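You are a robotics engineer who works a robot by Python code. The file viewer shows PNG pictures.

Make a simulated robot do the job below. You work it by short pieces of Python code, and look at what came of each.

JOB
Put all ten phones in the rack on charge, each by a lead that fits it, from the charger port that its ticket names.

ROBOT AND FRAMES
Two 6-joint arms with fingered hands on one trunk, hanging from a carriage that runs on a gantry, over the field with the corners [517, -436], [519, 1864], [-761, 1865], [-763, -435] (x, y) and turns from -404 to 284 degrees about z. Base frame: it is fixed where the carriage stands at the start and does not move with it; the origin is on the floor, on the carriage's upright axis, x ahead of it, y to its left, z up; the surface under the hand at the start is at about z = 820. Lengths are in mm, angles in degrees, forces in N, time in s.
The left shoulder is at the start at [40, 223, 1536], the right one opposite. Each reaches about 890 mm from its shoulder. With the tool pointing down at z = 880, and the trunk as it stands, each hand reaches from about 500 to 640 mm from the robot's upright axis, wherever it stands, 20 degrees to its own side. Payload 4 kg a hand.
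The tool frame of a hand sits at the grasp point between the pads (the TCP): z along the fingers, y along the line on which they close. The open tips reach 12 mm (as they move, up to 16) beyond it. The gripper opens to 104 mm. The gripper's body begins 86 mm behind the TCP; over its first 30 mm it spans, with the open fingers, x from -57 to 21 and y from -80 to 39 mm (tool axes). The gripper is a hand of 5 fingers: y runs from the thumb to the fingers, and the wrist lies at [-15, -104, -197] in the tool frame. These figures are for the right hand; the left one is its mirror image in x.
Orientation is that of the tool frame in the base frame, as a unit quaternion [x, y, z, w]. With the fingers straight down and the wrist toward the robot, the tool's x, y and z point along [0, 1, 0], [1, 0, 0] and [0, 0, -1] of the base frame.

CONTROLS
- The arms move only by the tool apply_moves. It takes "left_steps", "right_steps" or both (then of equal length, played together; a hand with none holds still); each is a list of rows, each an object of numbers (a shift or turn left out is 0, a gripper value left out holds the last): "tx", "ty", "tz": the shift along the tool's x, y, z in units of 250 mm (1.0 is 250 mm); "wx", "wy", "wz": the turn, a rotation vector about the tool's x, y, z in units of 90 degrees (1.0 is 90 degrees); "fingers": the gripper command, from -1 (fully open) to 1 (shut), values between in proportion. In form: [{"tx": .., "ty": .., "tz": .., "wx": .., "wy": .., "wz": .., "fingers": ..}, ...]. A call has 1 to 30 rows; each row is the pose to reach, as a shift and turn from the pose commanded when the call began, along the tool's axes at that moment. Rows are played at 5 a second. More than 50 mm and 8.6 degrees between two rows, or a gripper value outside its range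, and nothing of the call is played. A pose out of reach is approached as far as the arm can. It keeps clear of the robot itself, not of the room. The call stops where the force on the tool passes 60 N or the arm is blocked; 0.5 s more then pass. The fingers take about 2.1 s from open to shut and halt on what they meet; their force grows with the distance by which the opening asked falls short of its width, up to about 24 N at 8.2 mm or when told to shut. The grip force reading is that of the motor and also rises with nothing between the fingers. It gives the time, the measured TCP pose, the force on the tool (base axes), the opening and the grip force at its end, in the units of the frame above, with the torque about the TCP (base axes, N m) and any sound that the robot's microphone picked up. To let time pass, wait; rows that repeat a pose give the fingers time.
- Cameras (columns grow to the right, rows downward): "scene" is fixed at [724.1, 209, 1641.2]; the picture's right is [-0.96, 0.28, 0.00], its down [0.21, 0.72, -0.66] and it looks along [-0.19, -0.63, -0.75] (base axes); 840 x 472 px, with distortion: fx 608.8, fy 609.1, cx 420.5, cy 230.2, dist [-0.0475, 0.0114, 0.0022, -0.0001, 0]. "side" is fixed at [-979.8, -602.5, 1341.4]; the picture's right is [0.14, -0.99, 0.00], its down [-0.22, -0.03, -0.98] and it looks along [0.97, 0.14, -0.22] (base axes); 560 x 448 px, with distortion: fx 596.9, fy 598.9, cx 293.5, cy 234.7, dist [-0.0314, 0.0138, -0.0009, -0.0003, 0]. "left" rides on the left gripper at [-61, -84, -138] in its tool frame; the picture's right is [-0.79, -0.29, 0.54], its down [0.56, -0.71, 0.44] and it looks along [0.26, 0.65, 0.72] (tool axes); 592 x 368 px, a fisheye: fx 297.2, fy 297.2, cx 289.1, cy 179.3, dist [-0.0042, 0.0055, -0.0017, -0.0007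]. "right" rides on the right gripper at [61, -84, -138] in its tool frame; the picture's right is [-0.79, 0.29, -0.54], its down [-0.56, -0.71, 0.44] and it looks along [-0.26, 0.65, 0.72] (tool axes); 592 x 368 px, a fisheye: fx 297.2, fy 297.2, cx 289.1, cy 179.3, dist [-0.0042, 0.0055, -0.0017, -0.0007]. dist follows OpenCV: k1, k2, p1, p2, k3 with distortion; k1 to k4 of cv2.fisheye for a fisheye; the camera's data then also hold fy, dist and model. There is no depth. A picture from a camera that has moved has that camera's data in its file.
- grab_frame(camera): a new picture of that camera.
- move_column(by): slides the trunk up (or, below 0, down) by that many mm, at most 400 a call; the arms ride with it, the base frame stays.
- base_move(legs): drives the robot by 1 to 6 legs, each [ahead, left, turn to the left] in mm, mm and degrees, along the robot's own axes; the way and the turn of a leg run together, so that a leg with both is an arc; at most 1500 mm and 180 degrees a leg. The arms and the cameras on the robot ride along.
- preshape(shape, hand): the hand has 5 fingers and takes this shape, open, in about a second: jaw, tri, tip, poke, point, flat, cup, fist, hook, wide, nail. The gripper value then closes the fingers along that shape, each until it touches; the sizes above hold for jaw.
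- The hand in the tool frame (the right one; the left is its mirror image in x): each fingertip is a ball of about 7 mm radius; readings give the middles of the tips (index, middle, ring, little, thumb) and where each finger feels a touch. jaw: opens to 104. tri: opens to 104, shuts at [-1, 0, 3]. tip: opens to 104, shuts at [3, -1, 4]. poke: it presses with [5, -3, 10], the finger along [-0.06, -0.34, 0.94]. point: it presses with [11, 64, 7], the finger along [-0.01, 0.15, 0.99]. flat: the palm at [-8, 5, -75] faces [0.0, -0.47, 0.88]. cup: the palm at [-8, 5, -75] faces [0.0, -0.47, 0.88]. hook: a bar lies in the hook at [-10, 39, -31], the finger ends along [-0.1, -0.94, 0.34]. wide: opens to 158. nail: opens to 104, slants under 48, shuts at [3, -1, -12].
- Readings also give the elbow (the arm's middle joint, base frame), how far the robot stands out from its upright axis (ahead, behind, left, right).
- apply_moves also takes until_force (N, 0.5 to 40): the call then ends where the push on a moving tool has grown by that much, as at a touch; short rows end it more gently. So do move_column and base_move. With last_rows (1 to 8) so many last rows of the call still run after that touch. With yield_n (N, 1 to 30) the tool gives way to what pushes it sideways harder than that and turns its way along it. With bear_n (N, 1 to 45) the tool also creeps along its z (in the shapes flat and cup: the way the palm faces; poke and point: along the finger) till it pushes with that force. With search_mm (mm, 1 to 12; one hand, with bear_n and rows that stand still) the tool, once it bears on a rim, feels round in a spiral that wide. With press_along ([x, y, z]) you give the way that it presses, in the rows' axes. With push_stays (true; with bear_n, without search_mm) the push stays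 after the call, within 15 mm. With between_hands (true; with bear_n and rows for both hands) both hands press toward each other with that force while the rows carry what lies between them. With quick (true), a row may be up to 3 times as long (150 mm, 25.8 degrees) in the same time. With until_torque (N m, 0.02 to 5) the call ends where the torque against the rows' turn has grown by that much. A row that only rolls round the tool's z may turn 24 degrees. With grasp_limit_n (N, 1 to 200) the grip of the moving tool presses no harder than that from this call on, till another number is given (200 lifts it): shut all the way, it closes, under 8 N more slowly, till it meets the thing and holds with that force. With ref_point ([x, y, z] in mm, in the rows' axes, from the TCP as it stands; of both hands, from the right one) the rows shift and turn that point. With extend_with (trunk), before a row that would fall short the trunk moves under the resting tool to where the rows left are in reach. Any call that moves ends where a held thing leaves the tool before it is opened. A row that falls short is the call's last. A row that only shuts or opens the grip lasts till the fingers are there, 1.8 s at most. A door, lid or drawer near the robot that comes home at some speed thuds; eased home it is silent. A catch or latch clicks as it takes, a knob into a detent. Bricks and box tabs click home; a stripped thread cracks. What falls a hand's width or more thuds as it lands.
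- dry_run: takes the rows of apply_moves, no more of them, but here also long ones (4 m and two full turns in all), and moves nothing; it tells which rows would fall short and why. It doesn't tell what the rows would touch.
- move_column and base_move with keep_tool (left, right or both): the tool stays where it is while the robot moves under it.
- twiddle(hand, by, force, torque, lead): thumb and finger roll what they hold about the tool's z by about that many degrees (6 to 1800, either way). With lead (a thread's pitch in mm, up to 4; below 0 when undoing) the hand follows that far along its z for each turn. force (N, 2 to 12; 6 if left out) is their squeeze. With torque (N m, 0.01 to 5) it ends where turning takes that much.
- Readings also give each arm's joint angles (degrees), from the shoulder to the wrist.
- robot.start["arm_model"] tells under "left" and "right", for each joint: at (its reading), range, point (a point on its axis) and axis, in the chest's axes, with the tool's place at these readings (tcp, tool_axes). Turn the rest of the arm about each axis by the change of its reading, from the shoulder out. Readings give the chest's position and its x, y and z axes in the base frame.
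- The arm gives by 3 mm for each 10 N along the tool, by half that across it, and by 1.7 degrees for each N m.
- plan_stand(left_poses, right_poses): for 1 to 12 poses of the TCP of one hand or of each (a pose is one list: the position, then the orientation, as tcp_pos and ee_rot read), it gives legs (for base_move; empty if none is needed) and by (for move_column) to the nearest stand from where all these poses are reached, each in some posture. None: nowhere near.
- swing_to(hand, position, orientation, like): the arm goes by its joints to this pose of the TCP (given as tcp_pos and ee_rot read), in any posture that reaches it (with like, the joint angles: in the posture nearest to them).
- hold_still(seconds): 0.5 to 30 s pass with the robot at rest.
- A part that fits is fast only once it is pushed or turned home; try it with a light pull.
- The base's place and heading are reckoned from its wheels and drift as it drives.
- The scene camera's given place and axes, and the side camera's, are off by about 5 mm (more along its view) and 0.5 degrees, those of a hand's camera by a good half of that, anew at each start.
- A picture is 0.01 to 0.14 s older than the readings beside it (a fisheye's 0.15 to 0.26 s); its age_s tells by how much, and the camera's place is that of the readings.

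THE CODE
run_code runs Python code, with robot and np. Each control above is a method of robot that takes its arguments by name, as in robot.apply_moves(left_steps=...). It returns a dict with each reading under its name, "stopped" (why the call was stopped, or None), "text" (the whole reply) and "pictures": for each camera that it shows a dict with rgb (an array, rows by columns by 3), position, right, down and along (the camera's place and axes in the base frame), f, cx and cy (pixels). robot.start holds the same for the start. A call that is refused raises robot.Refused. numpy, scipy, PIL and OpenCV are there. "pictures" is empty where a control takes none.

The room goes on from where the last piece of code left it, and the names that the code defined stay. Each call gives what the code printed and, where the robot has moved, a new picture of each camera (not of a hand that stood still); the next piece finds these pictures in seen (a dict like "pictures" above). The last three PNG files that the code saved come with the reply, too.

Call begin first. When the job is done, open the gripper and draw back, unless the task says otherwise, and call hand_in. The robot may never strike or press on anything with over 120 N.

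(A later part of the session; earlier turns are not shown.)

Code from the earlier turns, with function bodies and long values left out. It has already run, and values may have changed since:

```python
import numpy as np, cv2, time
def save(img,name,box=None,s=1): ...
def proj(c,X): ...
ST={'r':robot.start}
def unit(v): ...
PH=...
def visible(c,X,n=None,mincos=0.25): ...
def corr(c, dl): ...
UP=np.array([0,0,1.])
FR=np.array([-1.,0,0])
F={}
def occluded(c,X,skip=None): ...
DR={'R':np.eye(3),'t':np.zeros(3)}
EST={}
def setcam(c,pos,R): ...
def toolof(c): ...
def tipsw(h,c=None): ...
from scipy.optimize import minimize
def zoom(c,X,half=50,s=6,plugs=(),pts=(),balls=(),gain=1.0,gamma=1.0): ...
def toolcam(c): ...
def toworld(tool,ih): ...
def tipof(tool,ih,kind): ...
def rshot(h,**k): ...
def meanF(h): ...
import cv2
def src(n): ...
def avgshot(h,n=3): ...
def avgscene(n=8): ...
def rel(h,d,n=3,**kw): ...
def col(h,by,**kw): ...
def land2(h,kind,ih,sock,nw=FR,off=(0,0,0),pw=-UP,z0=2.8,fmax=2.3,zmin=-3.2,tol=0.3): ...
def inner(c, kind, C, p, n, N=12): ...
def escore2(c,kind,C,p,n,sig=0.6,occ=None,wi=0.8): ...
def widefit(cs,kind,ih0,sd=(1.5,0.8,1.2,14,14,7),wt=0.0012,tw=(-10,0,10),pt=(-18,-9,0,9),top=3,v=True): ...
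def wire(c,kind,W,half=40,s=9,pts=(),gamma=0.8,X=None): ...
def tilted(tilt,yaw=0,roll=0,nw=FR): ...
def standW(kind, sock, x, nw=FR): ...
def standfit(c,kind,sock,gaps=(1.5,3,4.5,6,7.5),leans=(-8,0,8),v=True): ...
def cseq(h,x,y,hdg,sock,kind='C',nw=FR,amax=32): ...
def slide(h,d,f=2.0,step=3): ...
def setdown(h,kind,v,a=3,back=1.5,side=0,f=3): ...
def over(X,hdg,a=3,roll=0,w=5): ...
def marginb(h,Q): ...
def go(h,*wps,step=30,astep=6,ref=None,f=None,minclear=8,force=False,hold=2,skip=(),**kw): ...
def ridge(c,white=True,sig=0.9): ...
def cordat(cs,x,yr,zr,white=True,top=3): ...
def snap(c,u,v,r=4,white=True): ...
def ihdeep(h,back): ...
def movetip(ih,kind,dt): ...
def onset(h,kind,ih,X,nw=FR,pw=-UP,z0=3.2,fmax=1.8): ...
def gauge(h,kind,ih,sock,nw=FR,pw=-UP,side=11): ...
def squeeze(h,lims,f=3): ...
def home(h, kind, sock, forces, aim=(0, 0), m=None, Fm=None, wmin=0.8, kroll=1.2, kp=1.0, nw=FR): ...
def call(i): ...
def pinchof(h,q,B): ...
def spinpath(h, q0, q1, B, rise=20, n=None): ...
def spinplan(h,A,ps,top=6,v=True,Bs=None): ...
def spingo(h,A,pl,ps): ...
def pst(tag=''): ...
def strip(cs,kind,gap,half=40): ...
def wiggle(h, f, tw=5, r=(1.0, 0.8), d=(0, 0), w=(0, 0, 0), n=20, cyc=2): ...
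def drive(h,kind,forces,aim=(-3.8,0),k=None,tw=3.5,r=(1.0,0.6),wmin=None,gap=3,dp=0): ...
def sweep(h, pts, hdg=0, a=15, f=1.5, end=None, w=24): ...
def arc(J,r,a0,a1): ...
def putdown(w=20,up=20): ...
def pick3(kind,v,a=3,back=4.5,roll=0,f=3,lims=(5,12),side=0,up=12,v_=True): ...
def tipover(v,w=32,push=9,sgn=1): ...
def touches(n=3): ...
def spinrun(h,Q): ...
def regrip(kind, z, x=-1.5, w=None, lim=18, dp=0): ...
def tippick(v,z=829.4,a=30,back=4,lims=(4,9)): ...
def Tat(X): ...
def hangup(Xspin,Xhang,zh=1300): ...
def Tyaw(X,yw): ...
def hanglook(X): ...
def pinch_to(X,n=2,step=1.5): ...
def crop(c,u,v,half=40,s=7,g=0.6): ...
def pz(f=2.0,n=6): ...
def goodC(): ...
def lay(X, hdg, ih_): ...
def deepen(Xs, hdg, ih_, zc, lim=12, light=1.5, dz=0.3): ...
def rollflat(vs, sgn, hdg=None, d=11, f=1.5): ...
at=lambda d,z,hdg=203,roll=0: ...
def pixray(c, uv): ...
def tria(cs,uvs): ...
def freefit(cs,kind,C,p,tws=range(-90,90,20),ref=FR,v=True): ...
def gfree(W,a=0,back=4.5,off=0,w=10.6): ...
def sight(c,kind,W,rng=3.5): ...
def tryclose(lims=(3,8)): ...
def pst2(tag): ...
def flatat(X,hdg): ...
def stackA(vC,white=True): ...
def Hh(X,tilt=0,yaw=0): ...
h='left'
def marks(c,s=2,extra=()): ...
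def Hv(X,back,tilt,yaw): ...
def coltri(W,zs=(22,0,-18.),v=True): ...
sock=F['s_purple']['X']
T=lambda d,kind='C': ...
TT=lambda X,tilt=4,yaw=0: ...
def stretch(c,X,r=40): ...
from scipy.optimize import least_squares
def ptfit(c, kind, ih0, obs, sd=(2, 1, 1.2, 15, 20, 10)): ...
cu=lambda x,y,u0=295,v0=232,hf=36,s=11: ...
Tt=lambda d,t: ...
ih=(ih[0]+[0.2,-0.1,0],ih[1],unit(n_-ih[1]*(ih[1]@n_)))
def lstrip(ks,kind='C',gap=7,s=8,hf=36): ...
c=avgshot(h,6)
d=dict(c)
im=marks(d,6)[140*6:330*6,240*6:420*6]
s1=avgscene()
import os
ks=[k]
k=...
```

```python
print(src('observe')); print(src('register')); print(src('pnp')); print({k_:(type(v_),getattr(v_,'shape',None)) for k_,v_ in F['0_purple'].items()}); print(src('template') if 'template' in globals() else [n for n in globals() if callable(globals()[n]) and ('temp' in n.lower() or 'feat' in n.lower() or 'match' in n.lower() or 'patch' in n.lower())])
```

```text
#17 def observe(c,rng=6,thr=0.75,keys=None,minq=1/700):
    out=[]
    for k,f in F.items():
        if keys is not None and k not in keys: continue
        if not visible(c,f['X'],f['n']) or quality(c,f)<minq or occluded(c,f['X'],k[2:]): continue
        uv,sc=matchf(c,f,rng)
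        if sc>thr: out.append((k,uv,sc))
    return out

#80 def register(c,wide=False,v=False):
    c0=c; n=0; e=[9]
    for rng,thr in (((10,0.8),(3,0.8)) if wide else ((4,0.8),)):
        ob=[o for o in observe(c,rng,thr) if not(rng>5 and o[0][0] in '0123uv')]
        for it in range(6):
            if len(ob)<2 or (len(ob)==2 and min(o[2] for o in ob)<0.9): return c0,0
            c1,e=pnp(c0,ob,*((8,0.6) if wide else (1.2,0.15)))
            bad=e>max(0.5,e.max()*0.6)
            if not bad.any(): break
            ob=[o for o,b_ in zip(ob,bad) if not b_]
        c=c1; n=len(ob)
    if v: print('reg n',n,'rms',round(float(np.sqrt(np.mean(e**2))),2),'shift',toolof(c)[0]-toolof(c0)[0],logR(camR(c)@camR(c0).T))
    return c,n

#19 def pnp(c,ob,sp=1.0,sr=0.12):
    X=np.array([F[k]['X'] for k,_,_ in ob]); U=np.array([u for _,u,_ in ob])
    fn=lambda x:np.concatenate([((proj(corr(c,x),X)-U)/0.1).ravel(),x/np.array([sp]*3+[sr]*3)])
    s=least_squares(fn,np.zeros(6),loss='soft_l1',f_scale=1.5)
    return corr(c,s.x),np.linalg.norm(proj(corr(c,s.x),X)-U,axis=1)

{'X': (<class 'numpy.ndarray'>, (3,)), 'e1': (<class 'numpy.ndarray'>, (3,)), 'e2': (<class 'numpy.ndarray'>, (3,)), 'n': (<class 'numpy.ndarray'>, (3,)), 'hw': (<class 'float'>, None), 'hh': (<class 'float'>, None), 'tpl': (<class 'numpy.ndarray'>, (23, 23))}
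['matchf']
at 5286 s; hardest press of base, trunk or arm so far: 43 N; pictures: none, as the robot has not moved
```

```python
from scipy.ndimage import map_coordinates
def tickpts(cols=('purple','pink','yellow','grey','black','green')):
    P_=[];T_=[];I_=[];K_=[]
    for cl in cols:
        X=[F['%d_%s'%(i,cl)]['X'] for i in (0,1,3,2)]; m=np.mean(X,0)
        for a,b in zip(X,X[1:]+X[:1]):
            L=np.linalg.norm(b-a); t=(b-a)/L; inw=unit(m-(a+b)/2)
            for s in np.arange(2.5,L-2,2.0): P_.append(a+t*s); T_.append(t); I_.append(inw); K_.append(cl)
    return np.array(P_),np.array(T_),np.array(I_),np.array(K_)
TP=tickpts(); CH=dict(purple=1,pink=1,yellow=2,grey=0,black=1,green=0)
def edgereg(c,rngs=(7,2.5),sp=2.0,sr=0.2,v=False):
    P_,T_,I_,K_=TP; c0=c; ims={j:cv2.GaussianBlur(np.log(c['rgb'][...,j].astype(np.float32)+8),(0,0),0.7) for j in range(3)}; lin={j:cv2.GaussianBlur(c['rgb'][...,j].astype(np.float32),(0,0),0.7) for j in range(3)}; x=np.zeros(6)
    vis=np.array([not occluded(c,X,k) and visible(c,X,FR) for X,k in zip(P_,K_)]); P_,T_,I_,K_=P_[vis],T_[vis],I_[vis],K_[vis]
    if len(P_)<20: return c0,0
    for rng in rngs:
        u=proj(c,P_); t=proj(c,P_+0.3*T_)-u; t/=np.linalg.norm(t,axis=1)[:,None]; n=np.stack([-t[:,1],t[:,0]],1); n*=np.sign(((proj(c,P_+0.3*I_)-u)*n).sum(1))[:,None]
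        ss=np.arange(-rng-0.5,rng+0.51,0.25); U=[];keep=[]
        for i in range(len(u)):
            pts=u[i]+ss[:,None]*n[i]; j=CH[K_[i]]; f=lambda im:np.mean([map_coordinates(im,(pts+o*t[i])[:,::-1].T,order=1,mode='nearest') for o in (-1,0,1)],0)
            g=np.gradient(f(lin[j]))*4; gl=np.gradient(f(ims[j]))*4; m=g[2:-2].argmax()+2
            if gl[m]<0.07 or m in (2,len(ss)-3): continue
            w=np.clip(g[max(0,m-5):m+6]-0.5*g[m],0,None); U.append(u[i]+n[i]*(w@ss[max(0,m-5):m+6])/w.sum()); keep.append(i)
        if len(keep)<20: return c0,0
        U=np.array(U); Pk=P_[keep]; nk=n[keep]
        fn=lambda x:np.concatenate([((proj(corr(c0,x),Pk)-U)*nk).sum(1)/0.5,x/np.array([sp]*3+[sr]*3)])
        s=least_squares(fn,x,loss='soft_l1' if rng>4 else 'cauchy',f_scale=1.0); x=s.x; c=corr(c0,x); e=s.fun[:-6]*0.5
    good=np.abs(e)<0.6
    if v: print('edge',good.sum(),len(e),{k:int(good[K_[keep]==k].sum()) for k in set(K_[keep])},'rms',round(float(np.sqrt(np.mean(e[good]**2))),2),'shift',np.round(toolof(c)[0]-toolof(c0)[0],1))
    return c,int(good.sum())
def rereg(k):
    c=setcam(k,DR['R']@k['cal'][0]+DR['t'],DR['R']@k['cal'][1]); c,n=edgereg(c,v=True); c['ne']=n; p,R=toolof(c); c['tips']=np.array([p+R@np.array(k['ft'][i]) for i in (0,4)]); print('  pinch',np.round(c['tips'].mean(0)-sock,1)); return c
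kk=[rereg(k_) for k_ in (ks[0],ks[1],avgshot(h,6))]; lstrip(kk)
```

```text
edge 132 135 {np.str_('grey'): 15, np.str_('pink'): 74, np.str_('yellow'): 43} rms 0.19 shift [ 0.8  1.8 -1.2]
  pinch [ 1.9  0.5 23.5]
edge 134 137 {np.str_('grey'): 19, np.str_('pink'): 74, np.str_('yellow'): 41} rms 0.2 shift [ 1.6  1.6 -0.5]
  pinch [ 0.9  1.7 21.4]
edge 135 137 {np.str_('grey'): 20, np.str_('pink'): 74, np.str_('yellow'): 41} rms 0.21 shift [ 1.6  1.6 -0.6]
  pinch [ 0.9  1.7 21.4]
at 5287 s; hardest press of base, trunk or arm so far: 43 N; pictures: scene, side, a.png
```

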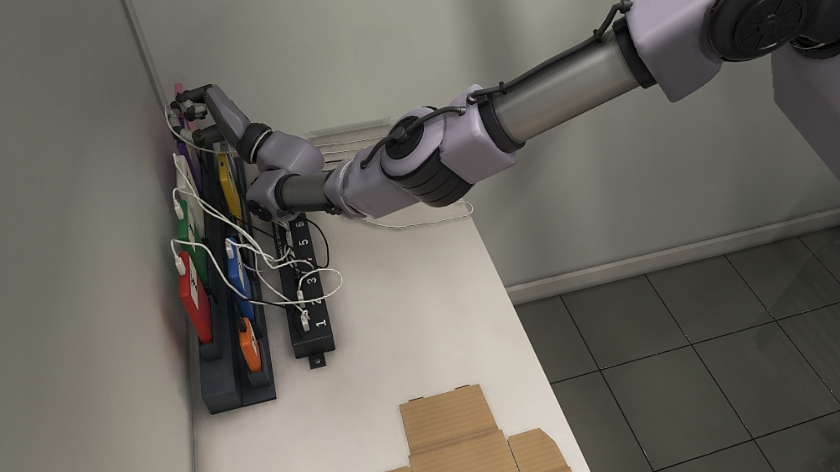

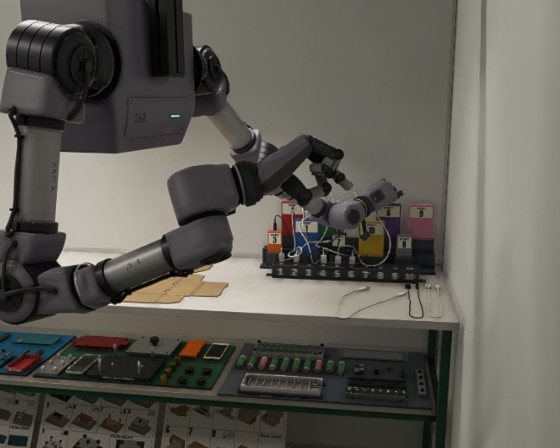

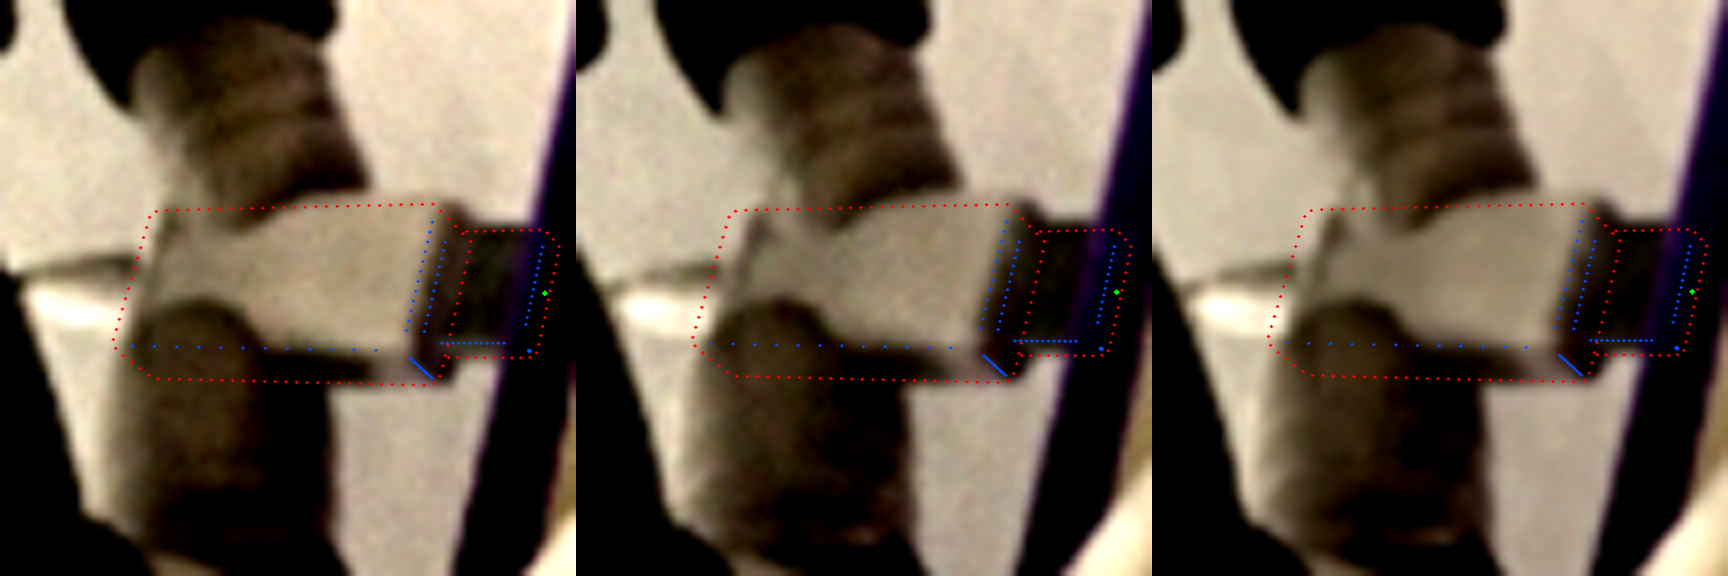

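```python
_rshot0=rshot
def edgereg_all(c):
    return edgereg(c)
def rshot(h,**k):
    c=_rshot0(h,**k)
    if c['position'][2]>900 and c['position'][0]>640 and EDGE[0]:
        c2,n=edgereg(c,rngs=(5,2.5) if c['n']>=4 else (8,2.5))
        if n>=50: c=c2; c['ne']=n; c['n']=max(c['n'],5); EST[h]=toolof(c); c['tips']=tipsw(h,c)
    return c
EDGE=[True]; _occ0=occluded
print(src('occluded'))
ks=[]
for i in range(4):
    col(h,1.3); k=pst('up%d'%i); ks.append(avgshot(h,4)); print(ks[-1].get('ne'))
lstrip(ks,s=6)
```

```text
#16 def occluded(c,X,skip=None):
    o=c['position']; d=X-o
    for k,(x,y,z,w) in PH.items():
        if k==skip: continue
        for xx in (x-11,x+3):
            t=(xx-o[0])/d[0] if abs(d[0])>1e-6 else -1
            if 0<t<0.97:
                P_=o+t*d
                if abs(P_[1]-y)<w+8 and P_[2]<z+10: return True
    return False

up0 pinch [ 0.9  1.8 21.9] F [-0.  -0.4  1.7] yaw -0.2 roll -0.5 pitch 2 w 0.0 n 5
135
up1 pinch [ 0.2  3.1 22.7] F [ 0.1 -0.4 -0.2] yaw -0.2 roll -0.5 pitch 2 w 0.0 n 5
137
up2 pinch [ 0.1  2.9 23.8] F [ 0.  -0.6  0. ] yaw -0.2 roll -0.5 pitch 1 w 0.0 n 5
141
up3 pinch [ 0.1  2.7 25.6] F [ 0.1 -0.1 -0.4] yaw -0.2 roll -0.5 pitch 2 w 0.0 n 5
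140
at 5296 s; hardest press of base, trunk or arm so far: 43 N; pictures: scene, right, left, side, a.png
```

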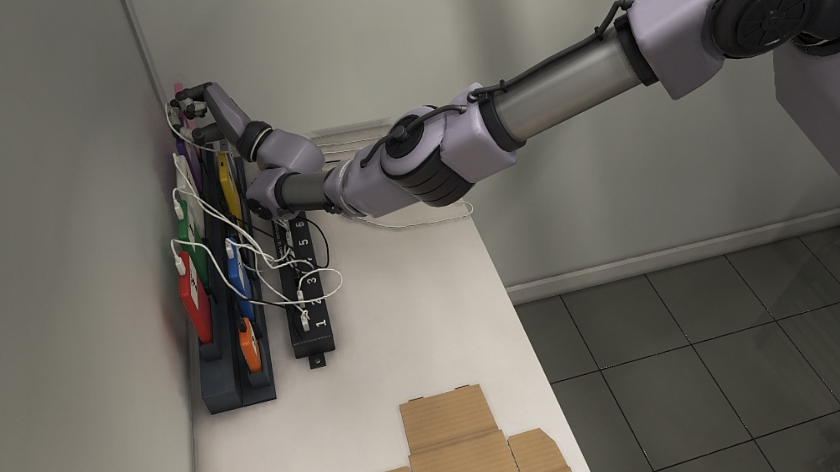

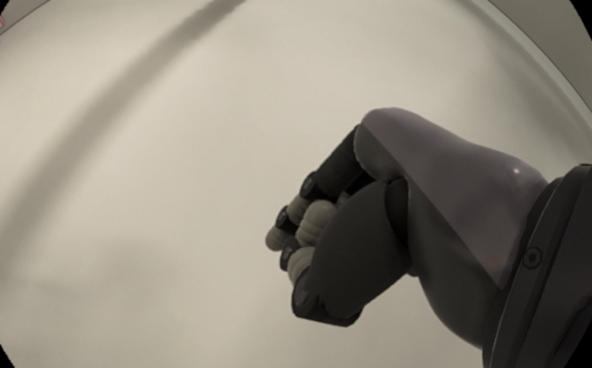

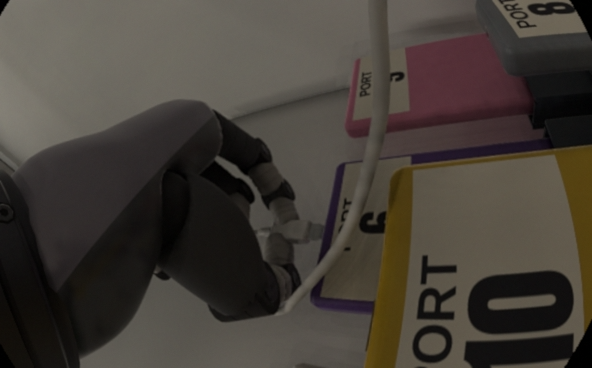

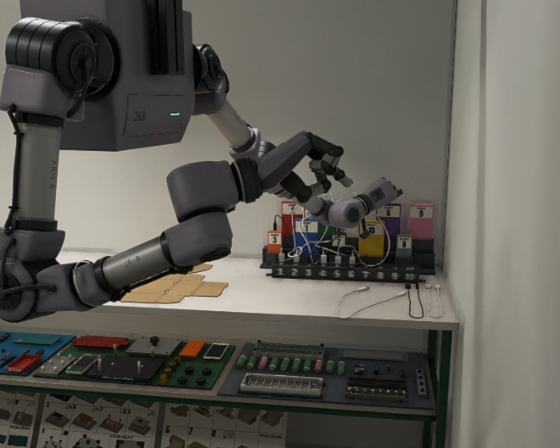

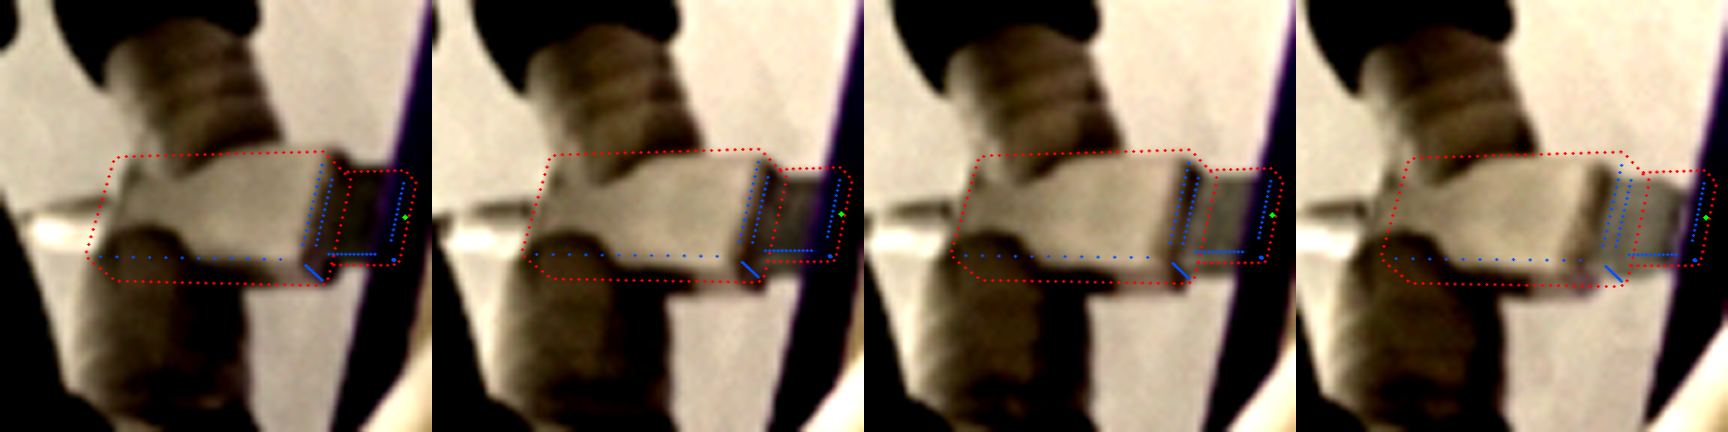

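```python
def occluded(c,X,skip=None):
    o=c['position']; d=X-o
    for k,(x,y,z,w) in PH.items():
        if k==skip: continue
        for xx in (x-7,x+7):
            t=(xx-o[0])/d[0] if abs(d[0])>1e-6 else -1
            if 0<t<0.97:
                P_=o+t*d
                if abs(P_[1]-y)<w+3 and P_[2]<z+3: return True
    return False
print(PH)
col(h,3); go(h,T([-16,0,7]),T([-16,0,-3.8]),step=4,minclear=-12); c0=avgshot(h,6); k=stretch(c0,toworld(toolof(c0),ih)[0],22); print(c0.get('ne'))
ih7=widefit([k],'C',ih,sd=(1.5,1,0.6,4,6,7),pt=(0,),tw=(0,)); print(ih7)
save(np.hstack([crop(k,295,232,36,11,1.0),wire(k,'C',toworld(toolof(k),ih7),36,11,gamma=1.0)]),'a.png')
```

```text
{'orange': (np.float64(820.6960937332904), np.float64(-287.39218652369266), np.float64(939.2947295707482), 22), 'blue': (np.float64(820.3971533221046), np.float64(-387.3011511528995), np.float64(979.3718370916982), 36), 'black': (np.float64(820.2954346772133), np.float64(-486.99364941505024), np.float64(939.4610266648104), 22), 'yellow': (np.float64(820.1074902479768), np.float64(-586.7616182369784), np.float64(979.3646631044742), 36), 'grey': (np.float64(820.0398448160157), np.float64(-686.4984817352706), np.float64(939.3186048363497), 22), 'red': (np.float64(875.4212723753202), np.float64(-337.47420534559484), np.float64(1024.2821466084315), 36), 'green': (np.float64(875.1551915517914), np.float64(-437.30335139104363), np.float64(1024.380990254147), 36), 'white': (np.float64(874.9751559359921), np.float64(-537.0034367112864), np.float64(1024.3893361261878), 36), 'purple': (np.float64(874.7805533700999), np.float64(-636.7658729614479), np.float64(1024.2959706807176), 36), 'pink': (np.float64(874.5422658547458), np.float64(-736.3291950019051), np.float64(1024.3288895153148), 36)}
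206
 wide [(0.35, [1.1, -0.6, 0.7, 1.0, 0.4, -1.8])]
(array([ -9.87,  -3.98, -14.4 ]), array([-0.84, -0.53, -0.04]), array([-0.03,  0.13, -0.99]))
at 5299 s; hardest press of base, trunk or arm so far: 43 N; pictures: scene, right, left, side, a.png
```

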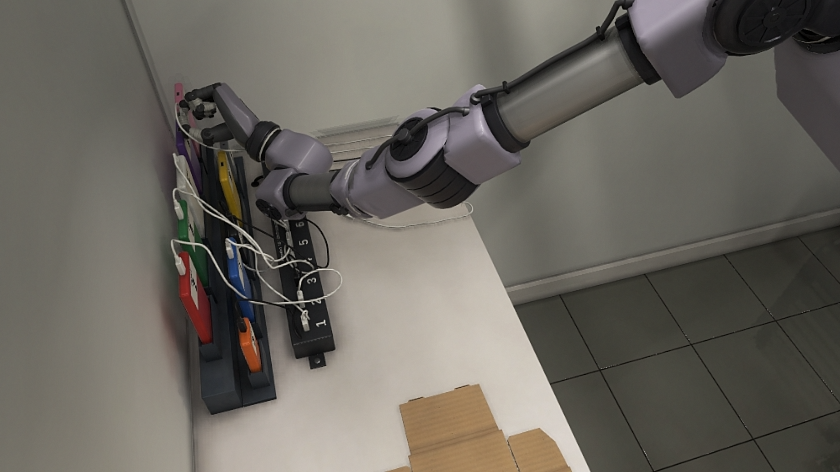

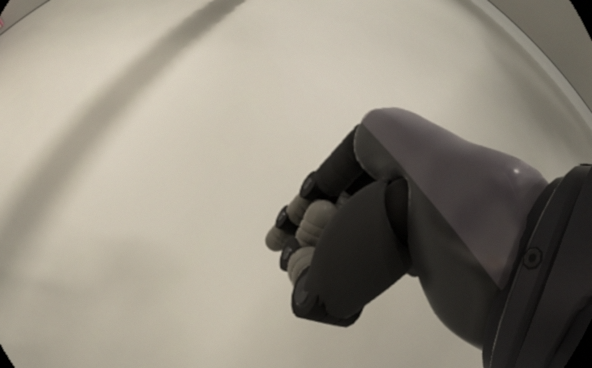

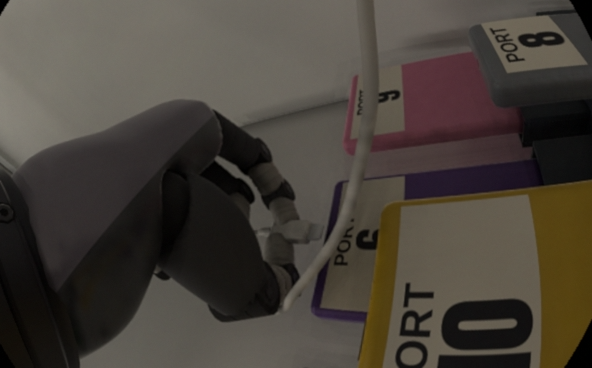

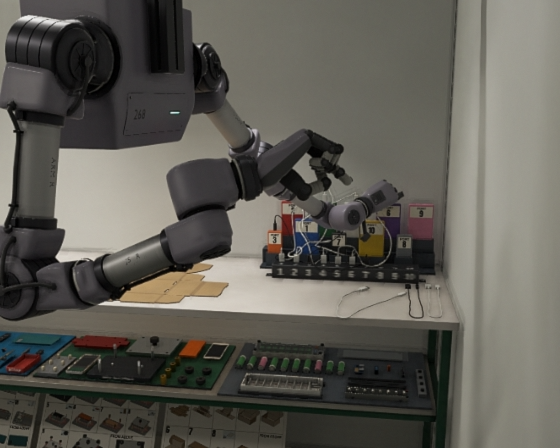

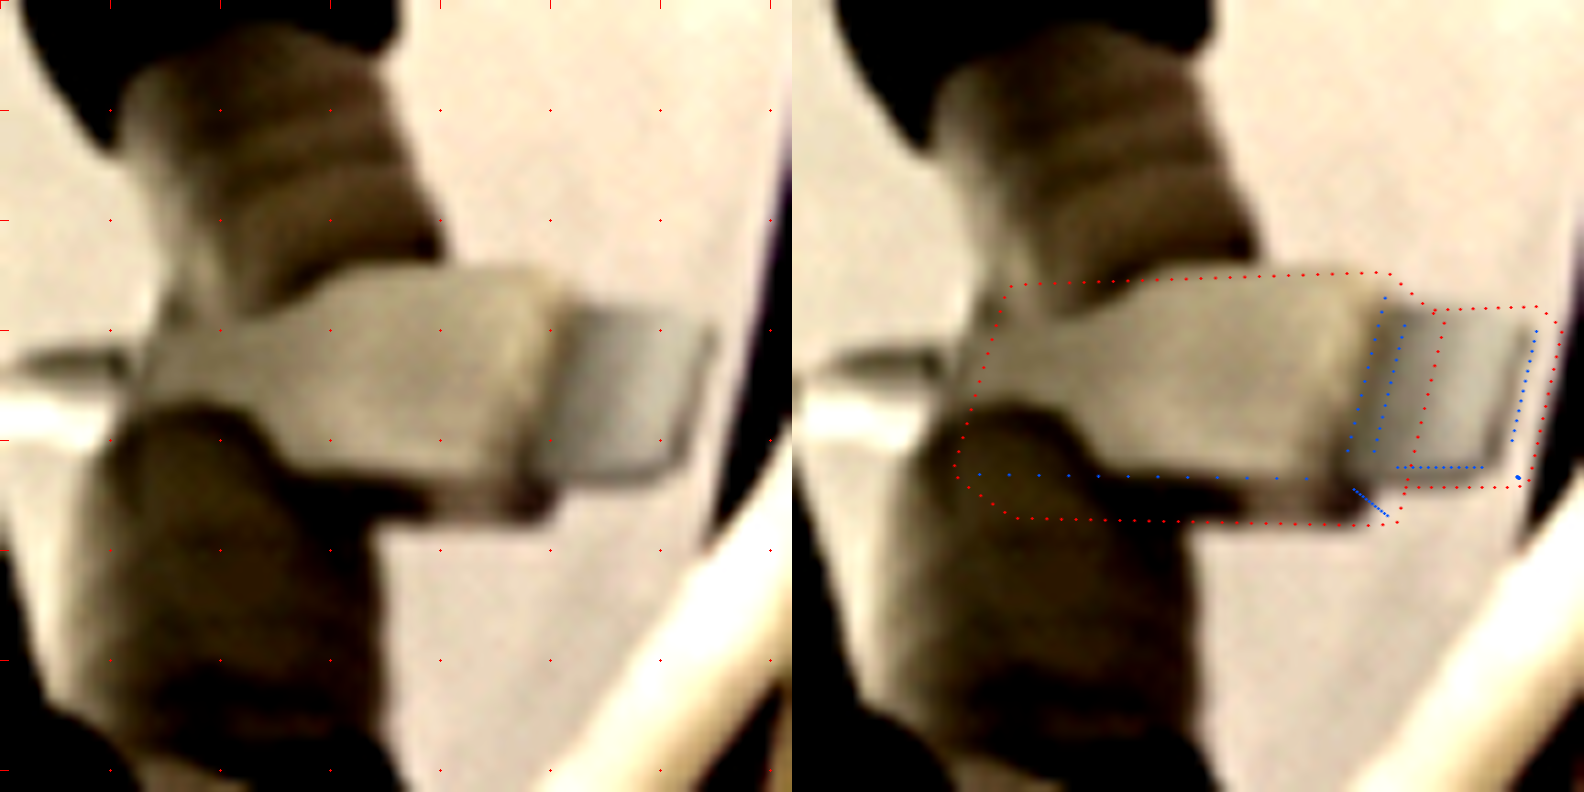

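```python
obs=[((11.25,4.9,2.6),cu(535,266)),((11.25,-4.9,2.6),cu(490,470)),((11.25,-5.0,-2.6),cu(556,515)),((18.25,3.8,0.6),cu(712,315)),((18.25,-3.8,0.6),cu(676,468)),((-11.25,-4.9,2.6),cu(105,462))]
ih=ptfit(c0,'C',ih,obs,sd=(2,1.2,0.6,6,5,20)); print(ih)
def plugshift(c0,c,ih,a=(3,15),half=5):
    # image shift of the plug's front part, by its face only
    ct=toolcam(c0); C,p,n=ih; s_=np.cross(n,p); poly=np.array([proj(ct,C+u*p+v*s_+2.9*n) for u,v in ((a[0],-5.8),(a[0],4.5),(a[1],3.5),(a[1],-5.8))]); m=np.zeros(c0['rgb'].shape[:2],np.uint8); cv2.fillPoly(m,[np.round(poly).astype(np.int32)],1); ys,xs=np.nonzero(m)
    g=lambda k:cv2.GaussianBlur(k['rgb'].astype(np.float32).mean(2),(0,0),0.6); A=g(c0); B=g(c); hp=lambda im:im-cv2.GaussianBlur(im,(0,0),2.0); A=hp(A); B=hp(B); t=A[ys,xs]; t=(t-t.mean())/t.std()
    def f(d): b=map_coordinates(B,[ys+d[1],xs+d[0]],order=1); return -np.mean(t*(b-b.mean())/b.std())
    d=min([np.array([u,v],float) for u in np.arange(-half,half+.1,0.5) for v in np.arange(-half,half+.1,0.5)],key=f); s=minimize(f,d,method='Nelder-Mead',options=dict(initial_simplex=np.vstack([d,d+0.3*np.eye(2)]),xatol=0.02)); return np.round(s.x,2),round(-s.fun,2)
ks=[]; go(h,T([-14,0,-4.2]),step=3,minclear=-12)
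for i in range(8):
    c=avgshot(h,4); e=tipof(toolof(c),ih,'C')-sock; d,sc=plugshift(c0,c,ih); print(np.round(e,1),d,sc,np.round(meanF(h),1),c.get('ne')); ks.append(c)
    if np.linalg.norm(d)>2.2 or e[0]>-4.5: break
    rel(h,[1.4,0,0],n=1)
save(np.hstack([crop(stretch(k,toworld(toolof(k),ih)[0],22),300,232,30,6,1.0) for k in ks[-5:]]),'a.png')
```

```text
[-1.2  0.2  0.2  1.8  1.  -2.2] [ 1.3  0.3  0.9  0.2  0.1  0.3 -1.  -0.7 -1.  -0.  -0.2 -0. ]
(array([ -8.24,  -2.26, -13.66]), array([-0.84, -0.54, -0.03]), array([-0.04,  0.11, -0.99]))
[-14.1  -0.   -3.7] [-0.28 -0.06] 0.94 [ 0.2  0.2 -0. ] 201
[-12.    0.5  -3.9] [-0.33 -0.09] 0.94 [-0.1  0.2 -0. ] 200
[-11.    0.2  -3.9] [-0.36 -0.  ] 0.93 [-0.   0.1  0.2] 198
[-9.2  0.5 -3.8] [-0.69 -0.21] 0.92 [-0.1  0.1 -0. ] 176
[-8.6  0.3 -3.7] [-0.65 -0.31] 0.91 [ 0.  -0.2 -0.3] 159
[-7.9  0.1 -3.6] [-0.63 -0.21] 0.93 [-0.  -0.2 -0.2] 151
[-5.9 -0.3 -3.1] [-1.53 -0.44] 0.88 [-0.5 -0.3 -0.4] 139
[-5.2  0.  -4.1] [-1.7  -0.72] 0.86 [-0.2 -0.1  0.1] 138
at 5312 s; hardest press of base, trunk or arm so far: 43 N; pictures: scene, left, side, a.png
```

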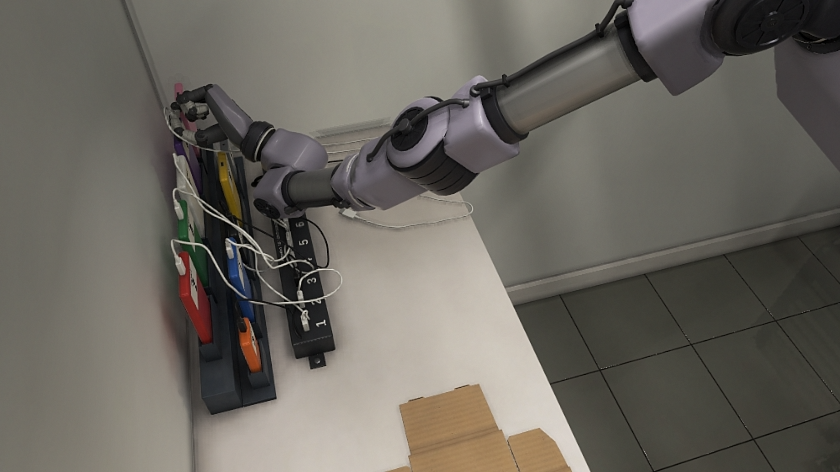

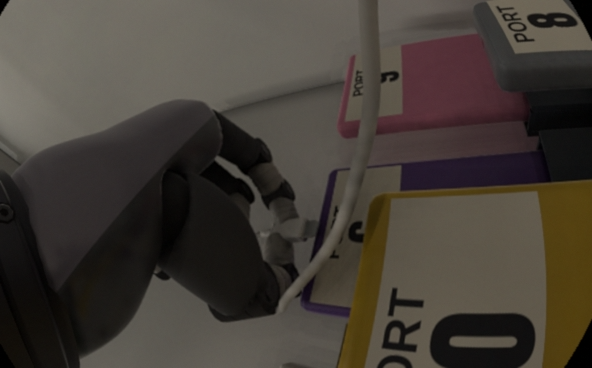

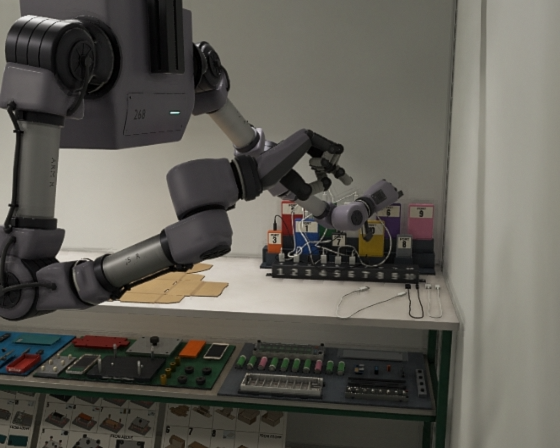

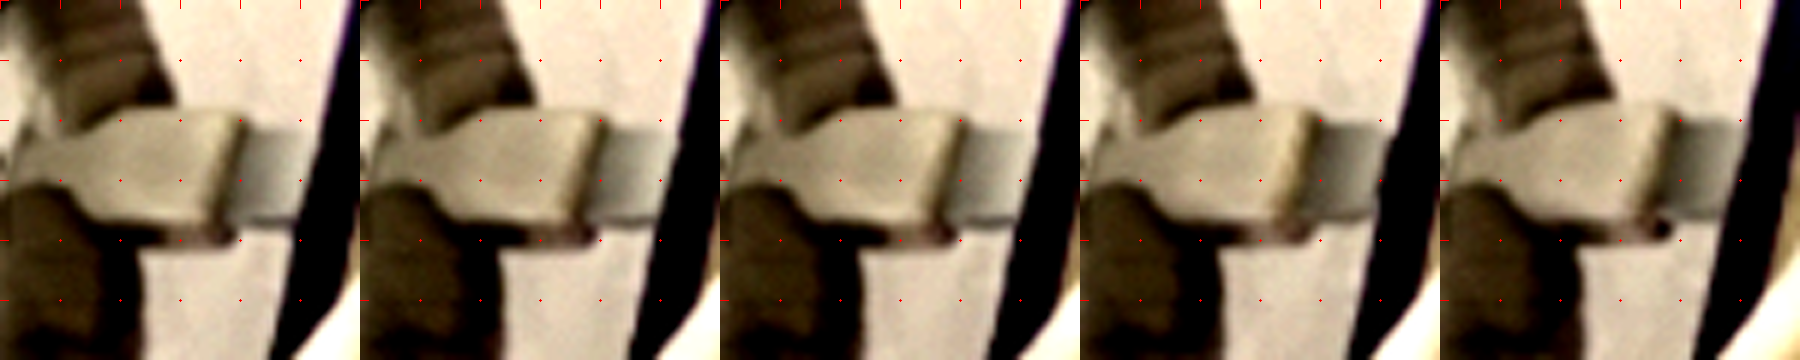

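```python
pts=[sock+[dx,y,dz] for y in (-14,-10,10,14) for dx,dz in ((-7,0),(0,0),(-7,-3),(-7,-7.2))]
def bright(c,g=2.0): d=dict(c); d['rgb']=np.clip(c['rgb'].astype(float)*g,0,255).astype(np.uint8); return d
save(np.hstack([wire(bright(k),'C',toworld(toolof(k),ih),32,12,pts,gamma=1.3,X=tipof(toolof(k),ih,'C')+[0,0,8]) for k in (ks[2],ks[-1])]),'a.png')
```

```text
at 5312 s; hardest press of base, trunk or arm so far: 43 N; pictures: a.png
```

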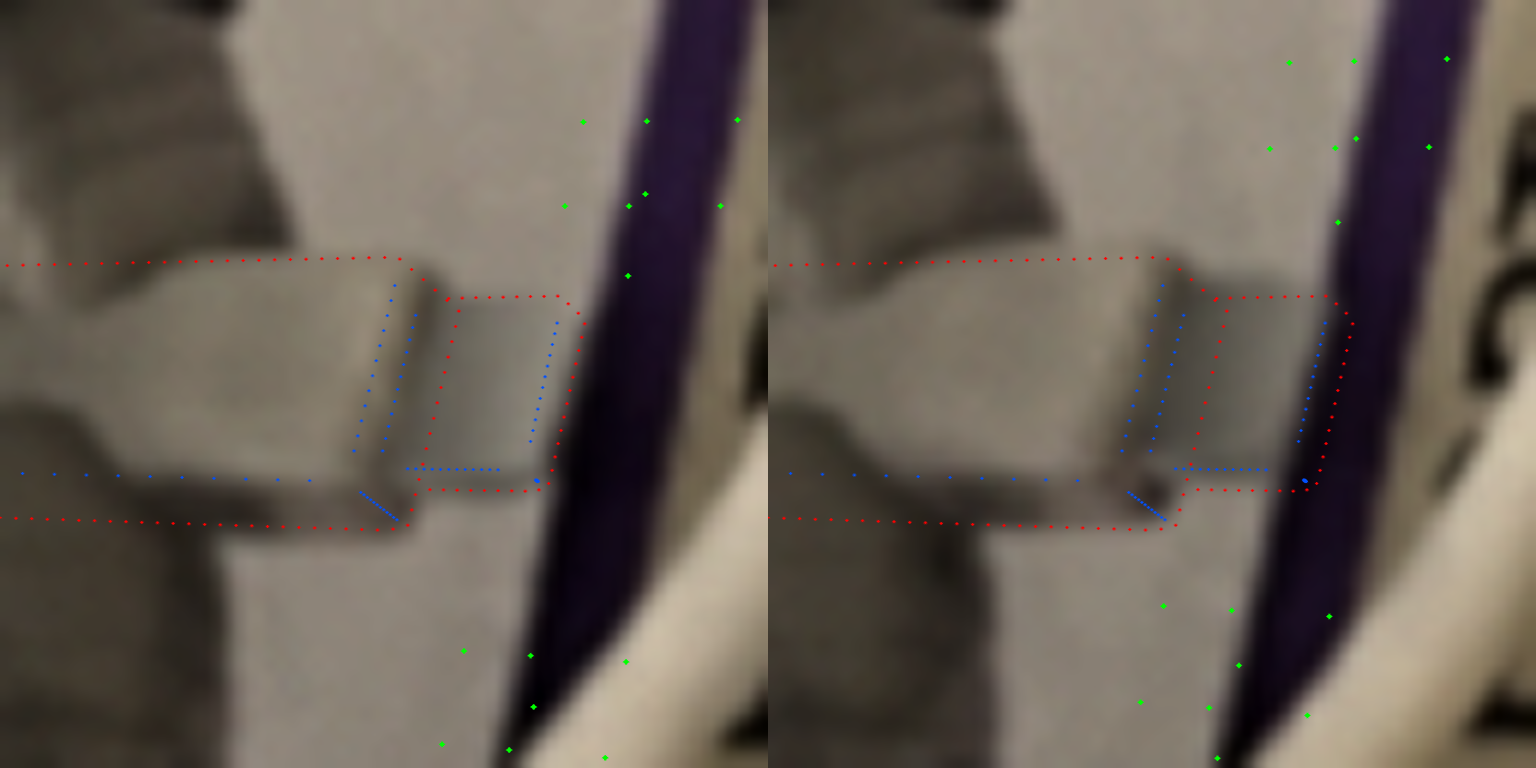

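```python
TPall=TP
def only(cols): return tuple(a[np.isin(TPall[3],cols)] for a in TPall)
def edgeoff(c,cl,rng=6):
    # offsets (px, inward) of the ticket's top and side edges
    out=[]; X=[F['%d_%s'%(i,cl)]['X'] for i in range(4)]; im=cv2.GaussianBlur(c['rgb'][...,CH[cl]].astype(np.float32),(0,0),0.7)
    for a,b,inw in ((X[0],X[1],-UP),(X[1],X[1]-[0,0,22],np.array([0,1.,0])),(X[0],X[0]-[0,0,22],np.array([0,-1.,0]))):
        o=[]
        for s in np.linspace(0.1,0.9,16):
            P_=a+(b-a)*s; u=proj(c,P_); t=unit(proj(c,P_+0.3*unit(b-a))-u); n=np.array([-t[1],t[0]]); n*=np.sign((proj(c,P_+0.3*inw)-u)@n); ss=np.arange(-rng,rng+.01,0.25); g=np.gradient(map_coordinates(im,(u+ss[:,None]*n)[:,::-1].T,order=1)); m=g.argmax(); w=np.clip(g[max(0,m-5):m+6]-0.5*g[m],0,None); o.append((w@ss[max(0,m-5):m+6])/max(w.sum(),1e-9))
        out.append(round(float(np.median(o)),2))
    return out
go(h,T([-13,0,-4.2]),step=3,minclear=-12); ks.append(avgshot(h,4))
TP=only(['pink','yellow','grey'])
for k in [c0]+ks:
    k2,n=edgereg(k,rngs=(4,2.5)); print(np.round(tipof(toolof(k2),ih,'C')-sock,1),n,edgeoff(k2,'purple'),edgeoff(k2,'pink')[0],plugshift(c0,k,ih)[0])
TP=TPall
```

```text
[-14.8  -0.5  -4. ] 169 [-0.48, 0.39, -0.89] 0.05 [0. 0.]
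[-14.4   0.2  -3.7] 159 [-0.45, 0.42, -0.9] 0.05 [-0.28 -0.06]
[-12.2   0.7  -3.8] 158 [-0.4, 0.39, -0.89] 0.04 [-0.33 -0.09]
[-11.3   0.5  -3.9] 160 [-0.4, 0.41, -0.88] 0.02 [-0.36 -0.  ]
[-9.2  0.7 -3.8] 151 [-0.15, 0.99, -1.08] 0.05 [-0.69 -0.21]
[-8.3  0.4 -3.8] 146 [0.54, 1.97, -1.4] 0.04 [-0.65 -0.31]
[-7.4  0.2 -3.7] 142 [1.2, 2.88, -1.61] 0.07 [-0.63 -0.21]
[-5.7 -0.2 -3.1] 146 [1.61, 3.56, -1.76] 0.09 [-1.53 -0.44]
[-5.1  0.1 -4.2] 141 [1.91, 4.07, -1.89] 0.05 [-1.7  -0.72]
[-12.   -0.9  -5.4] 159 [-0.57, 0.13, -0.78] 0.0 [-0.53 -0.07]
at 5314 s; hardest press of base, trunk or arm so far: 43 N; pictures: scene, left, side
```

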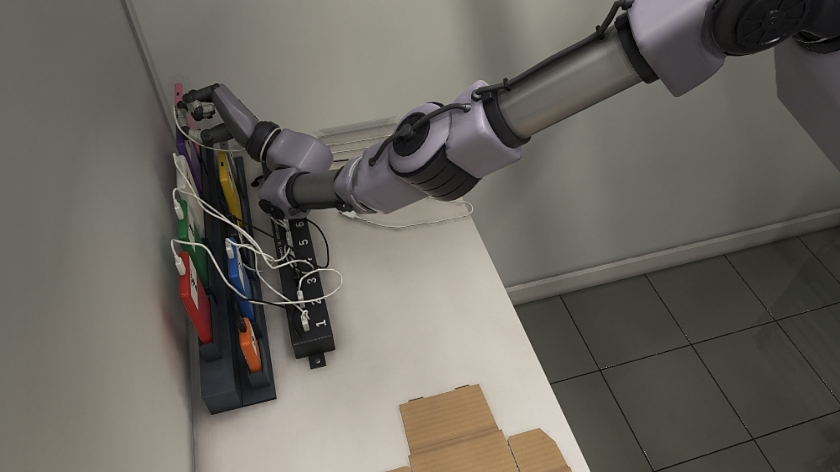

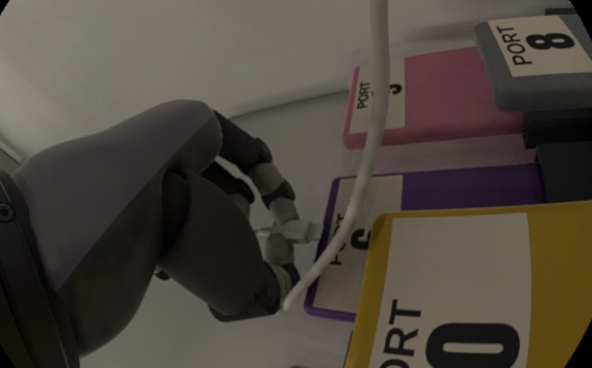

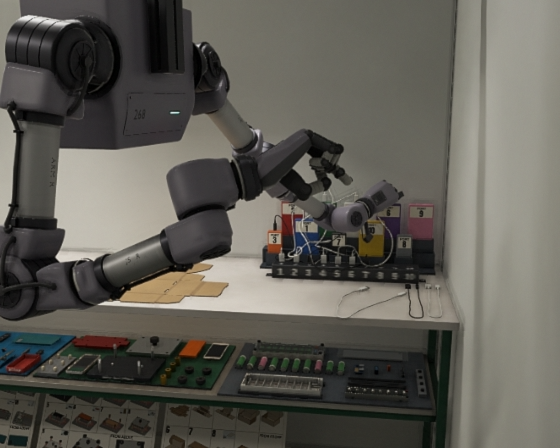

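```python
TP=only(['pink','yellow','grey'])
ct=toolcam(c0); t_=ih[0]+18.25*ih[1]; rt=unit(t_-ct['position']); ih=(ih[0]+2.5*rt+0.3*0*ih[1],ih[1],ih[2]); print(ih)
pw,nw=tilted(2); go(h,T([-12,0,5]),T([0,0,5]),step=4,minclear=-12); k0=avgshot(h,4); print(plugshift(c0,k0,ih))
c_,e,d,tot=land2(h,'C',ih,sock,nw,off=(0,0,0),pw=pw,z0=1.8,fmax=1.5,zmin=-4.2,tol=0.35); k=pst('landed'); k1=avgshot(h,5); print(edgeoff(k1,'purple'),plugshift(c0,k1,ih))
save(np.hstack([wire(stretch(k,sock+[0,0,20],22),'C',toworld(toolof(k),ih),36,10,[sock],gamma=1.0) for k in (k0,k1)]),'a.png')
```

```text
(array([ -7.59,  -1.07, -11.56]), array([-0.84, -0.54, -0.03]), array([-0.04,  0.11, -0.99]))
(array([-0.79, -0.12]), np.float64(0.91))
 land [0 0] 3 [([0.2, -0.1, -0.2], [0.1, -0.1, 2.1])] d -0.5
landed pinch [ 0.2  2.4 22.7] F [ 0.1 -0.4  2.1] yaw -2.2 roll -2.4 pitch 0 w 0.0 n 5
[-1.02, 0.04, -0.82] (array([-1.82,  0.  ]), np.float64(0.83))
at 5325 s; hardest press of base, trunk or arm so far: 43 N; pictures: scene, right, left, side, a.png
```

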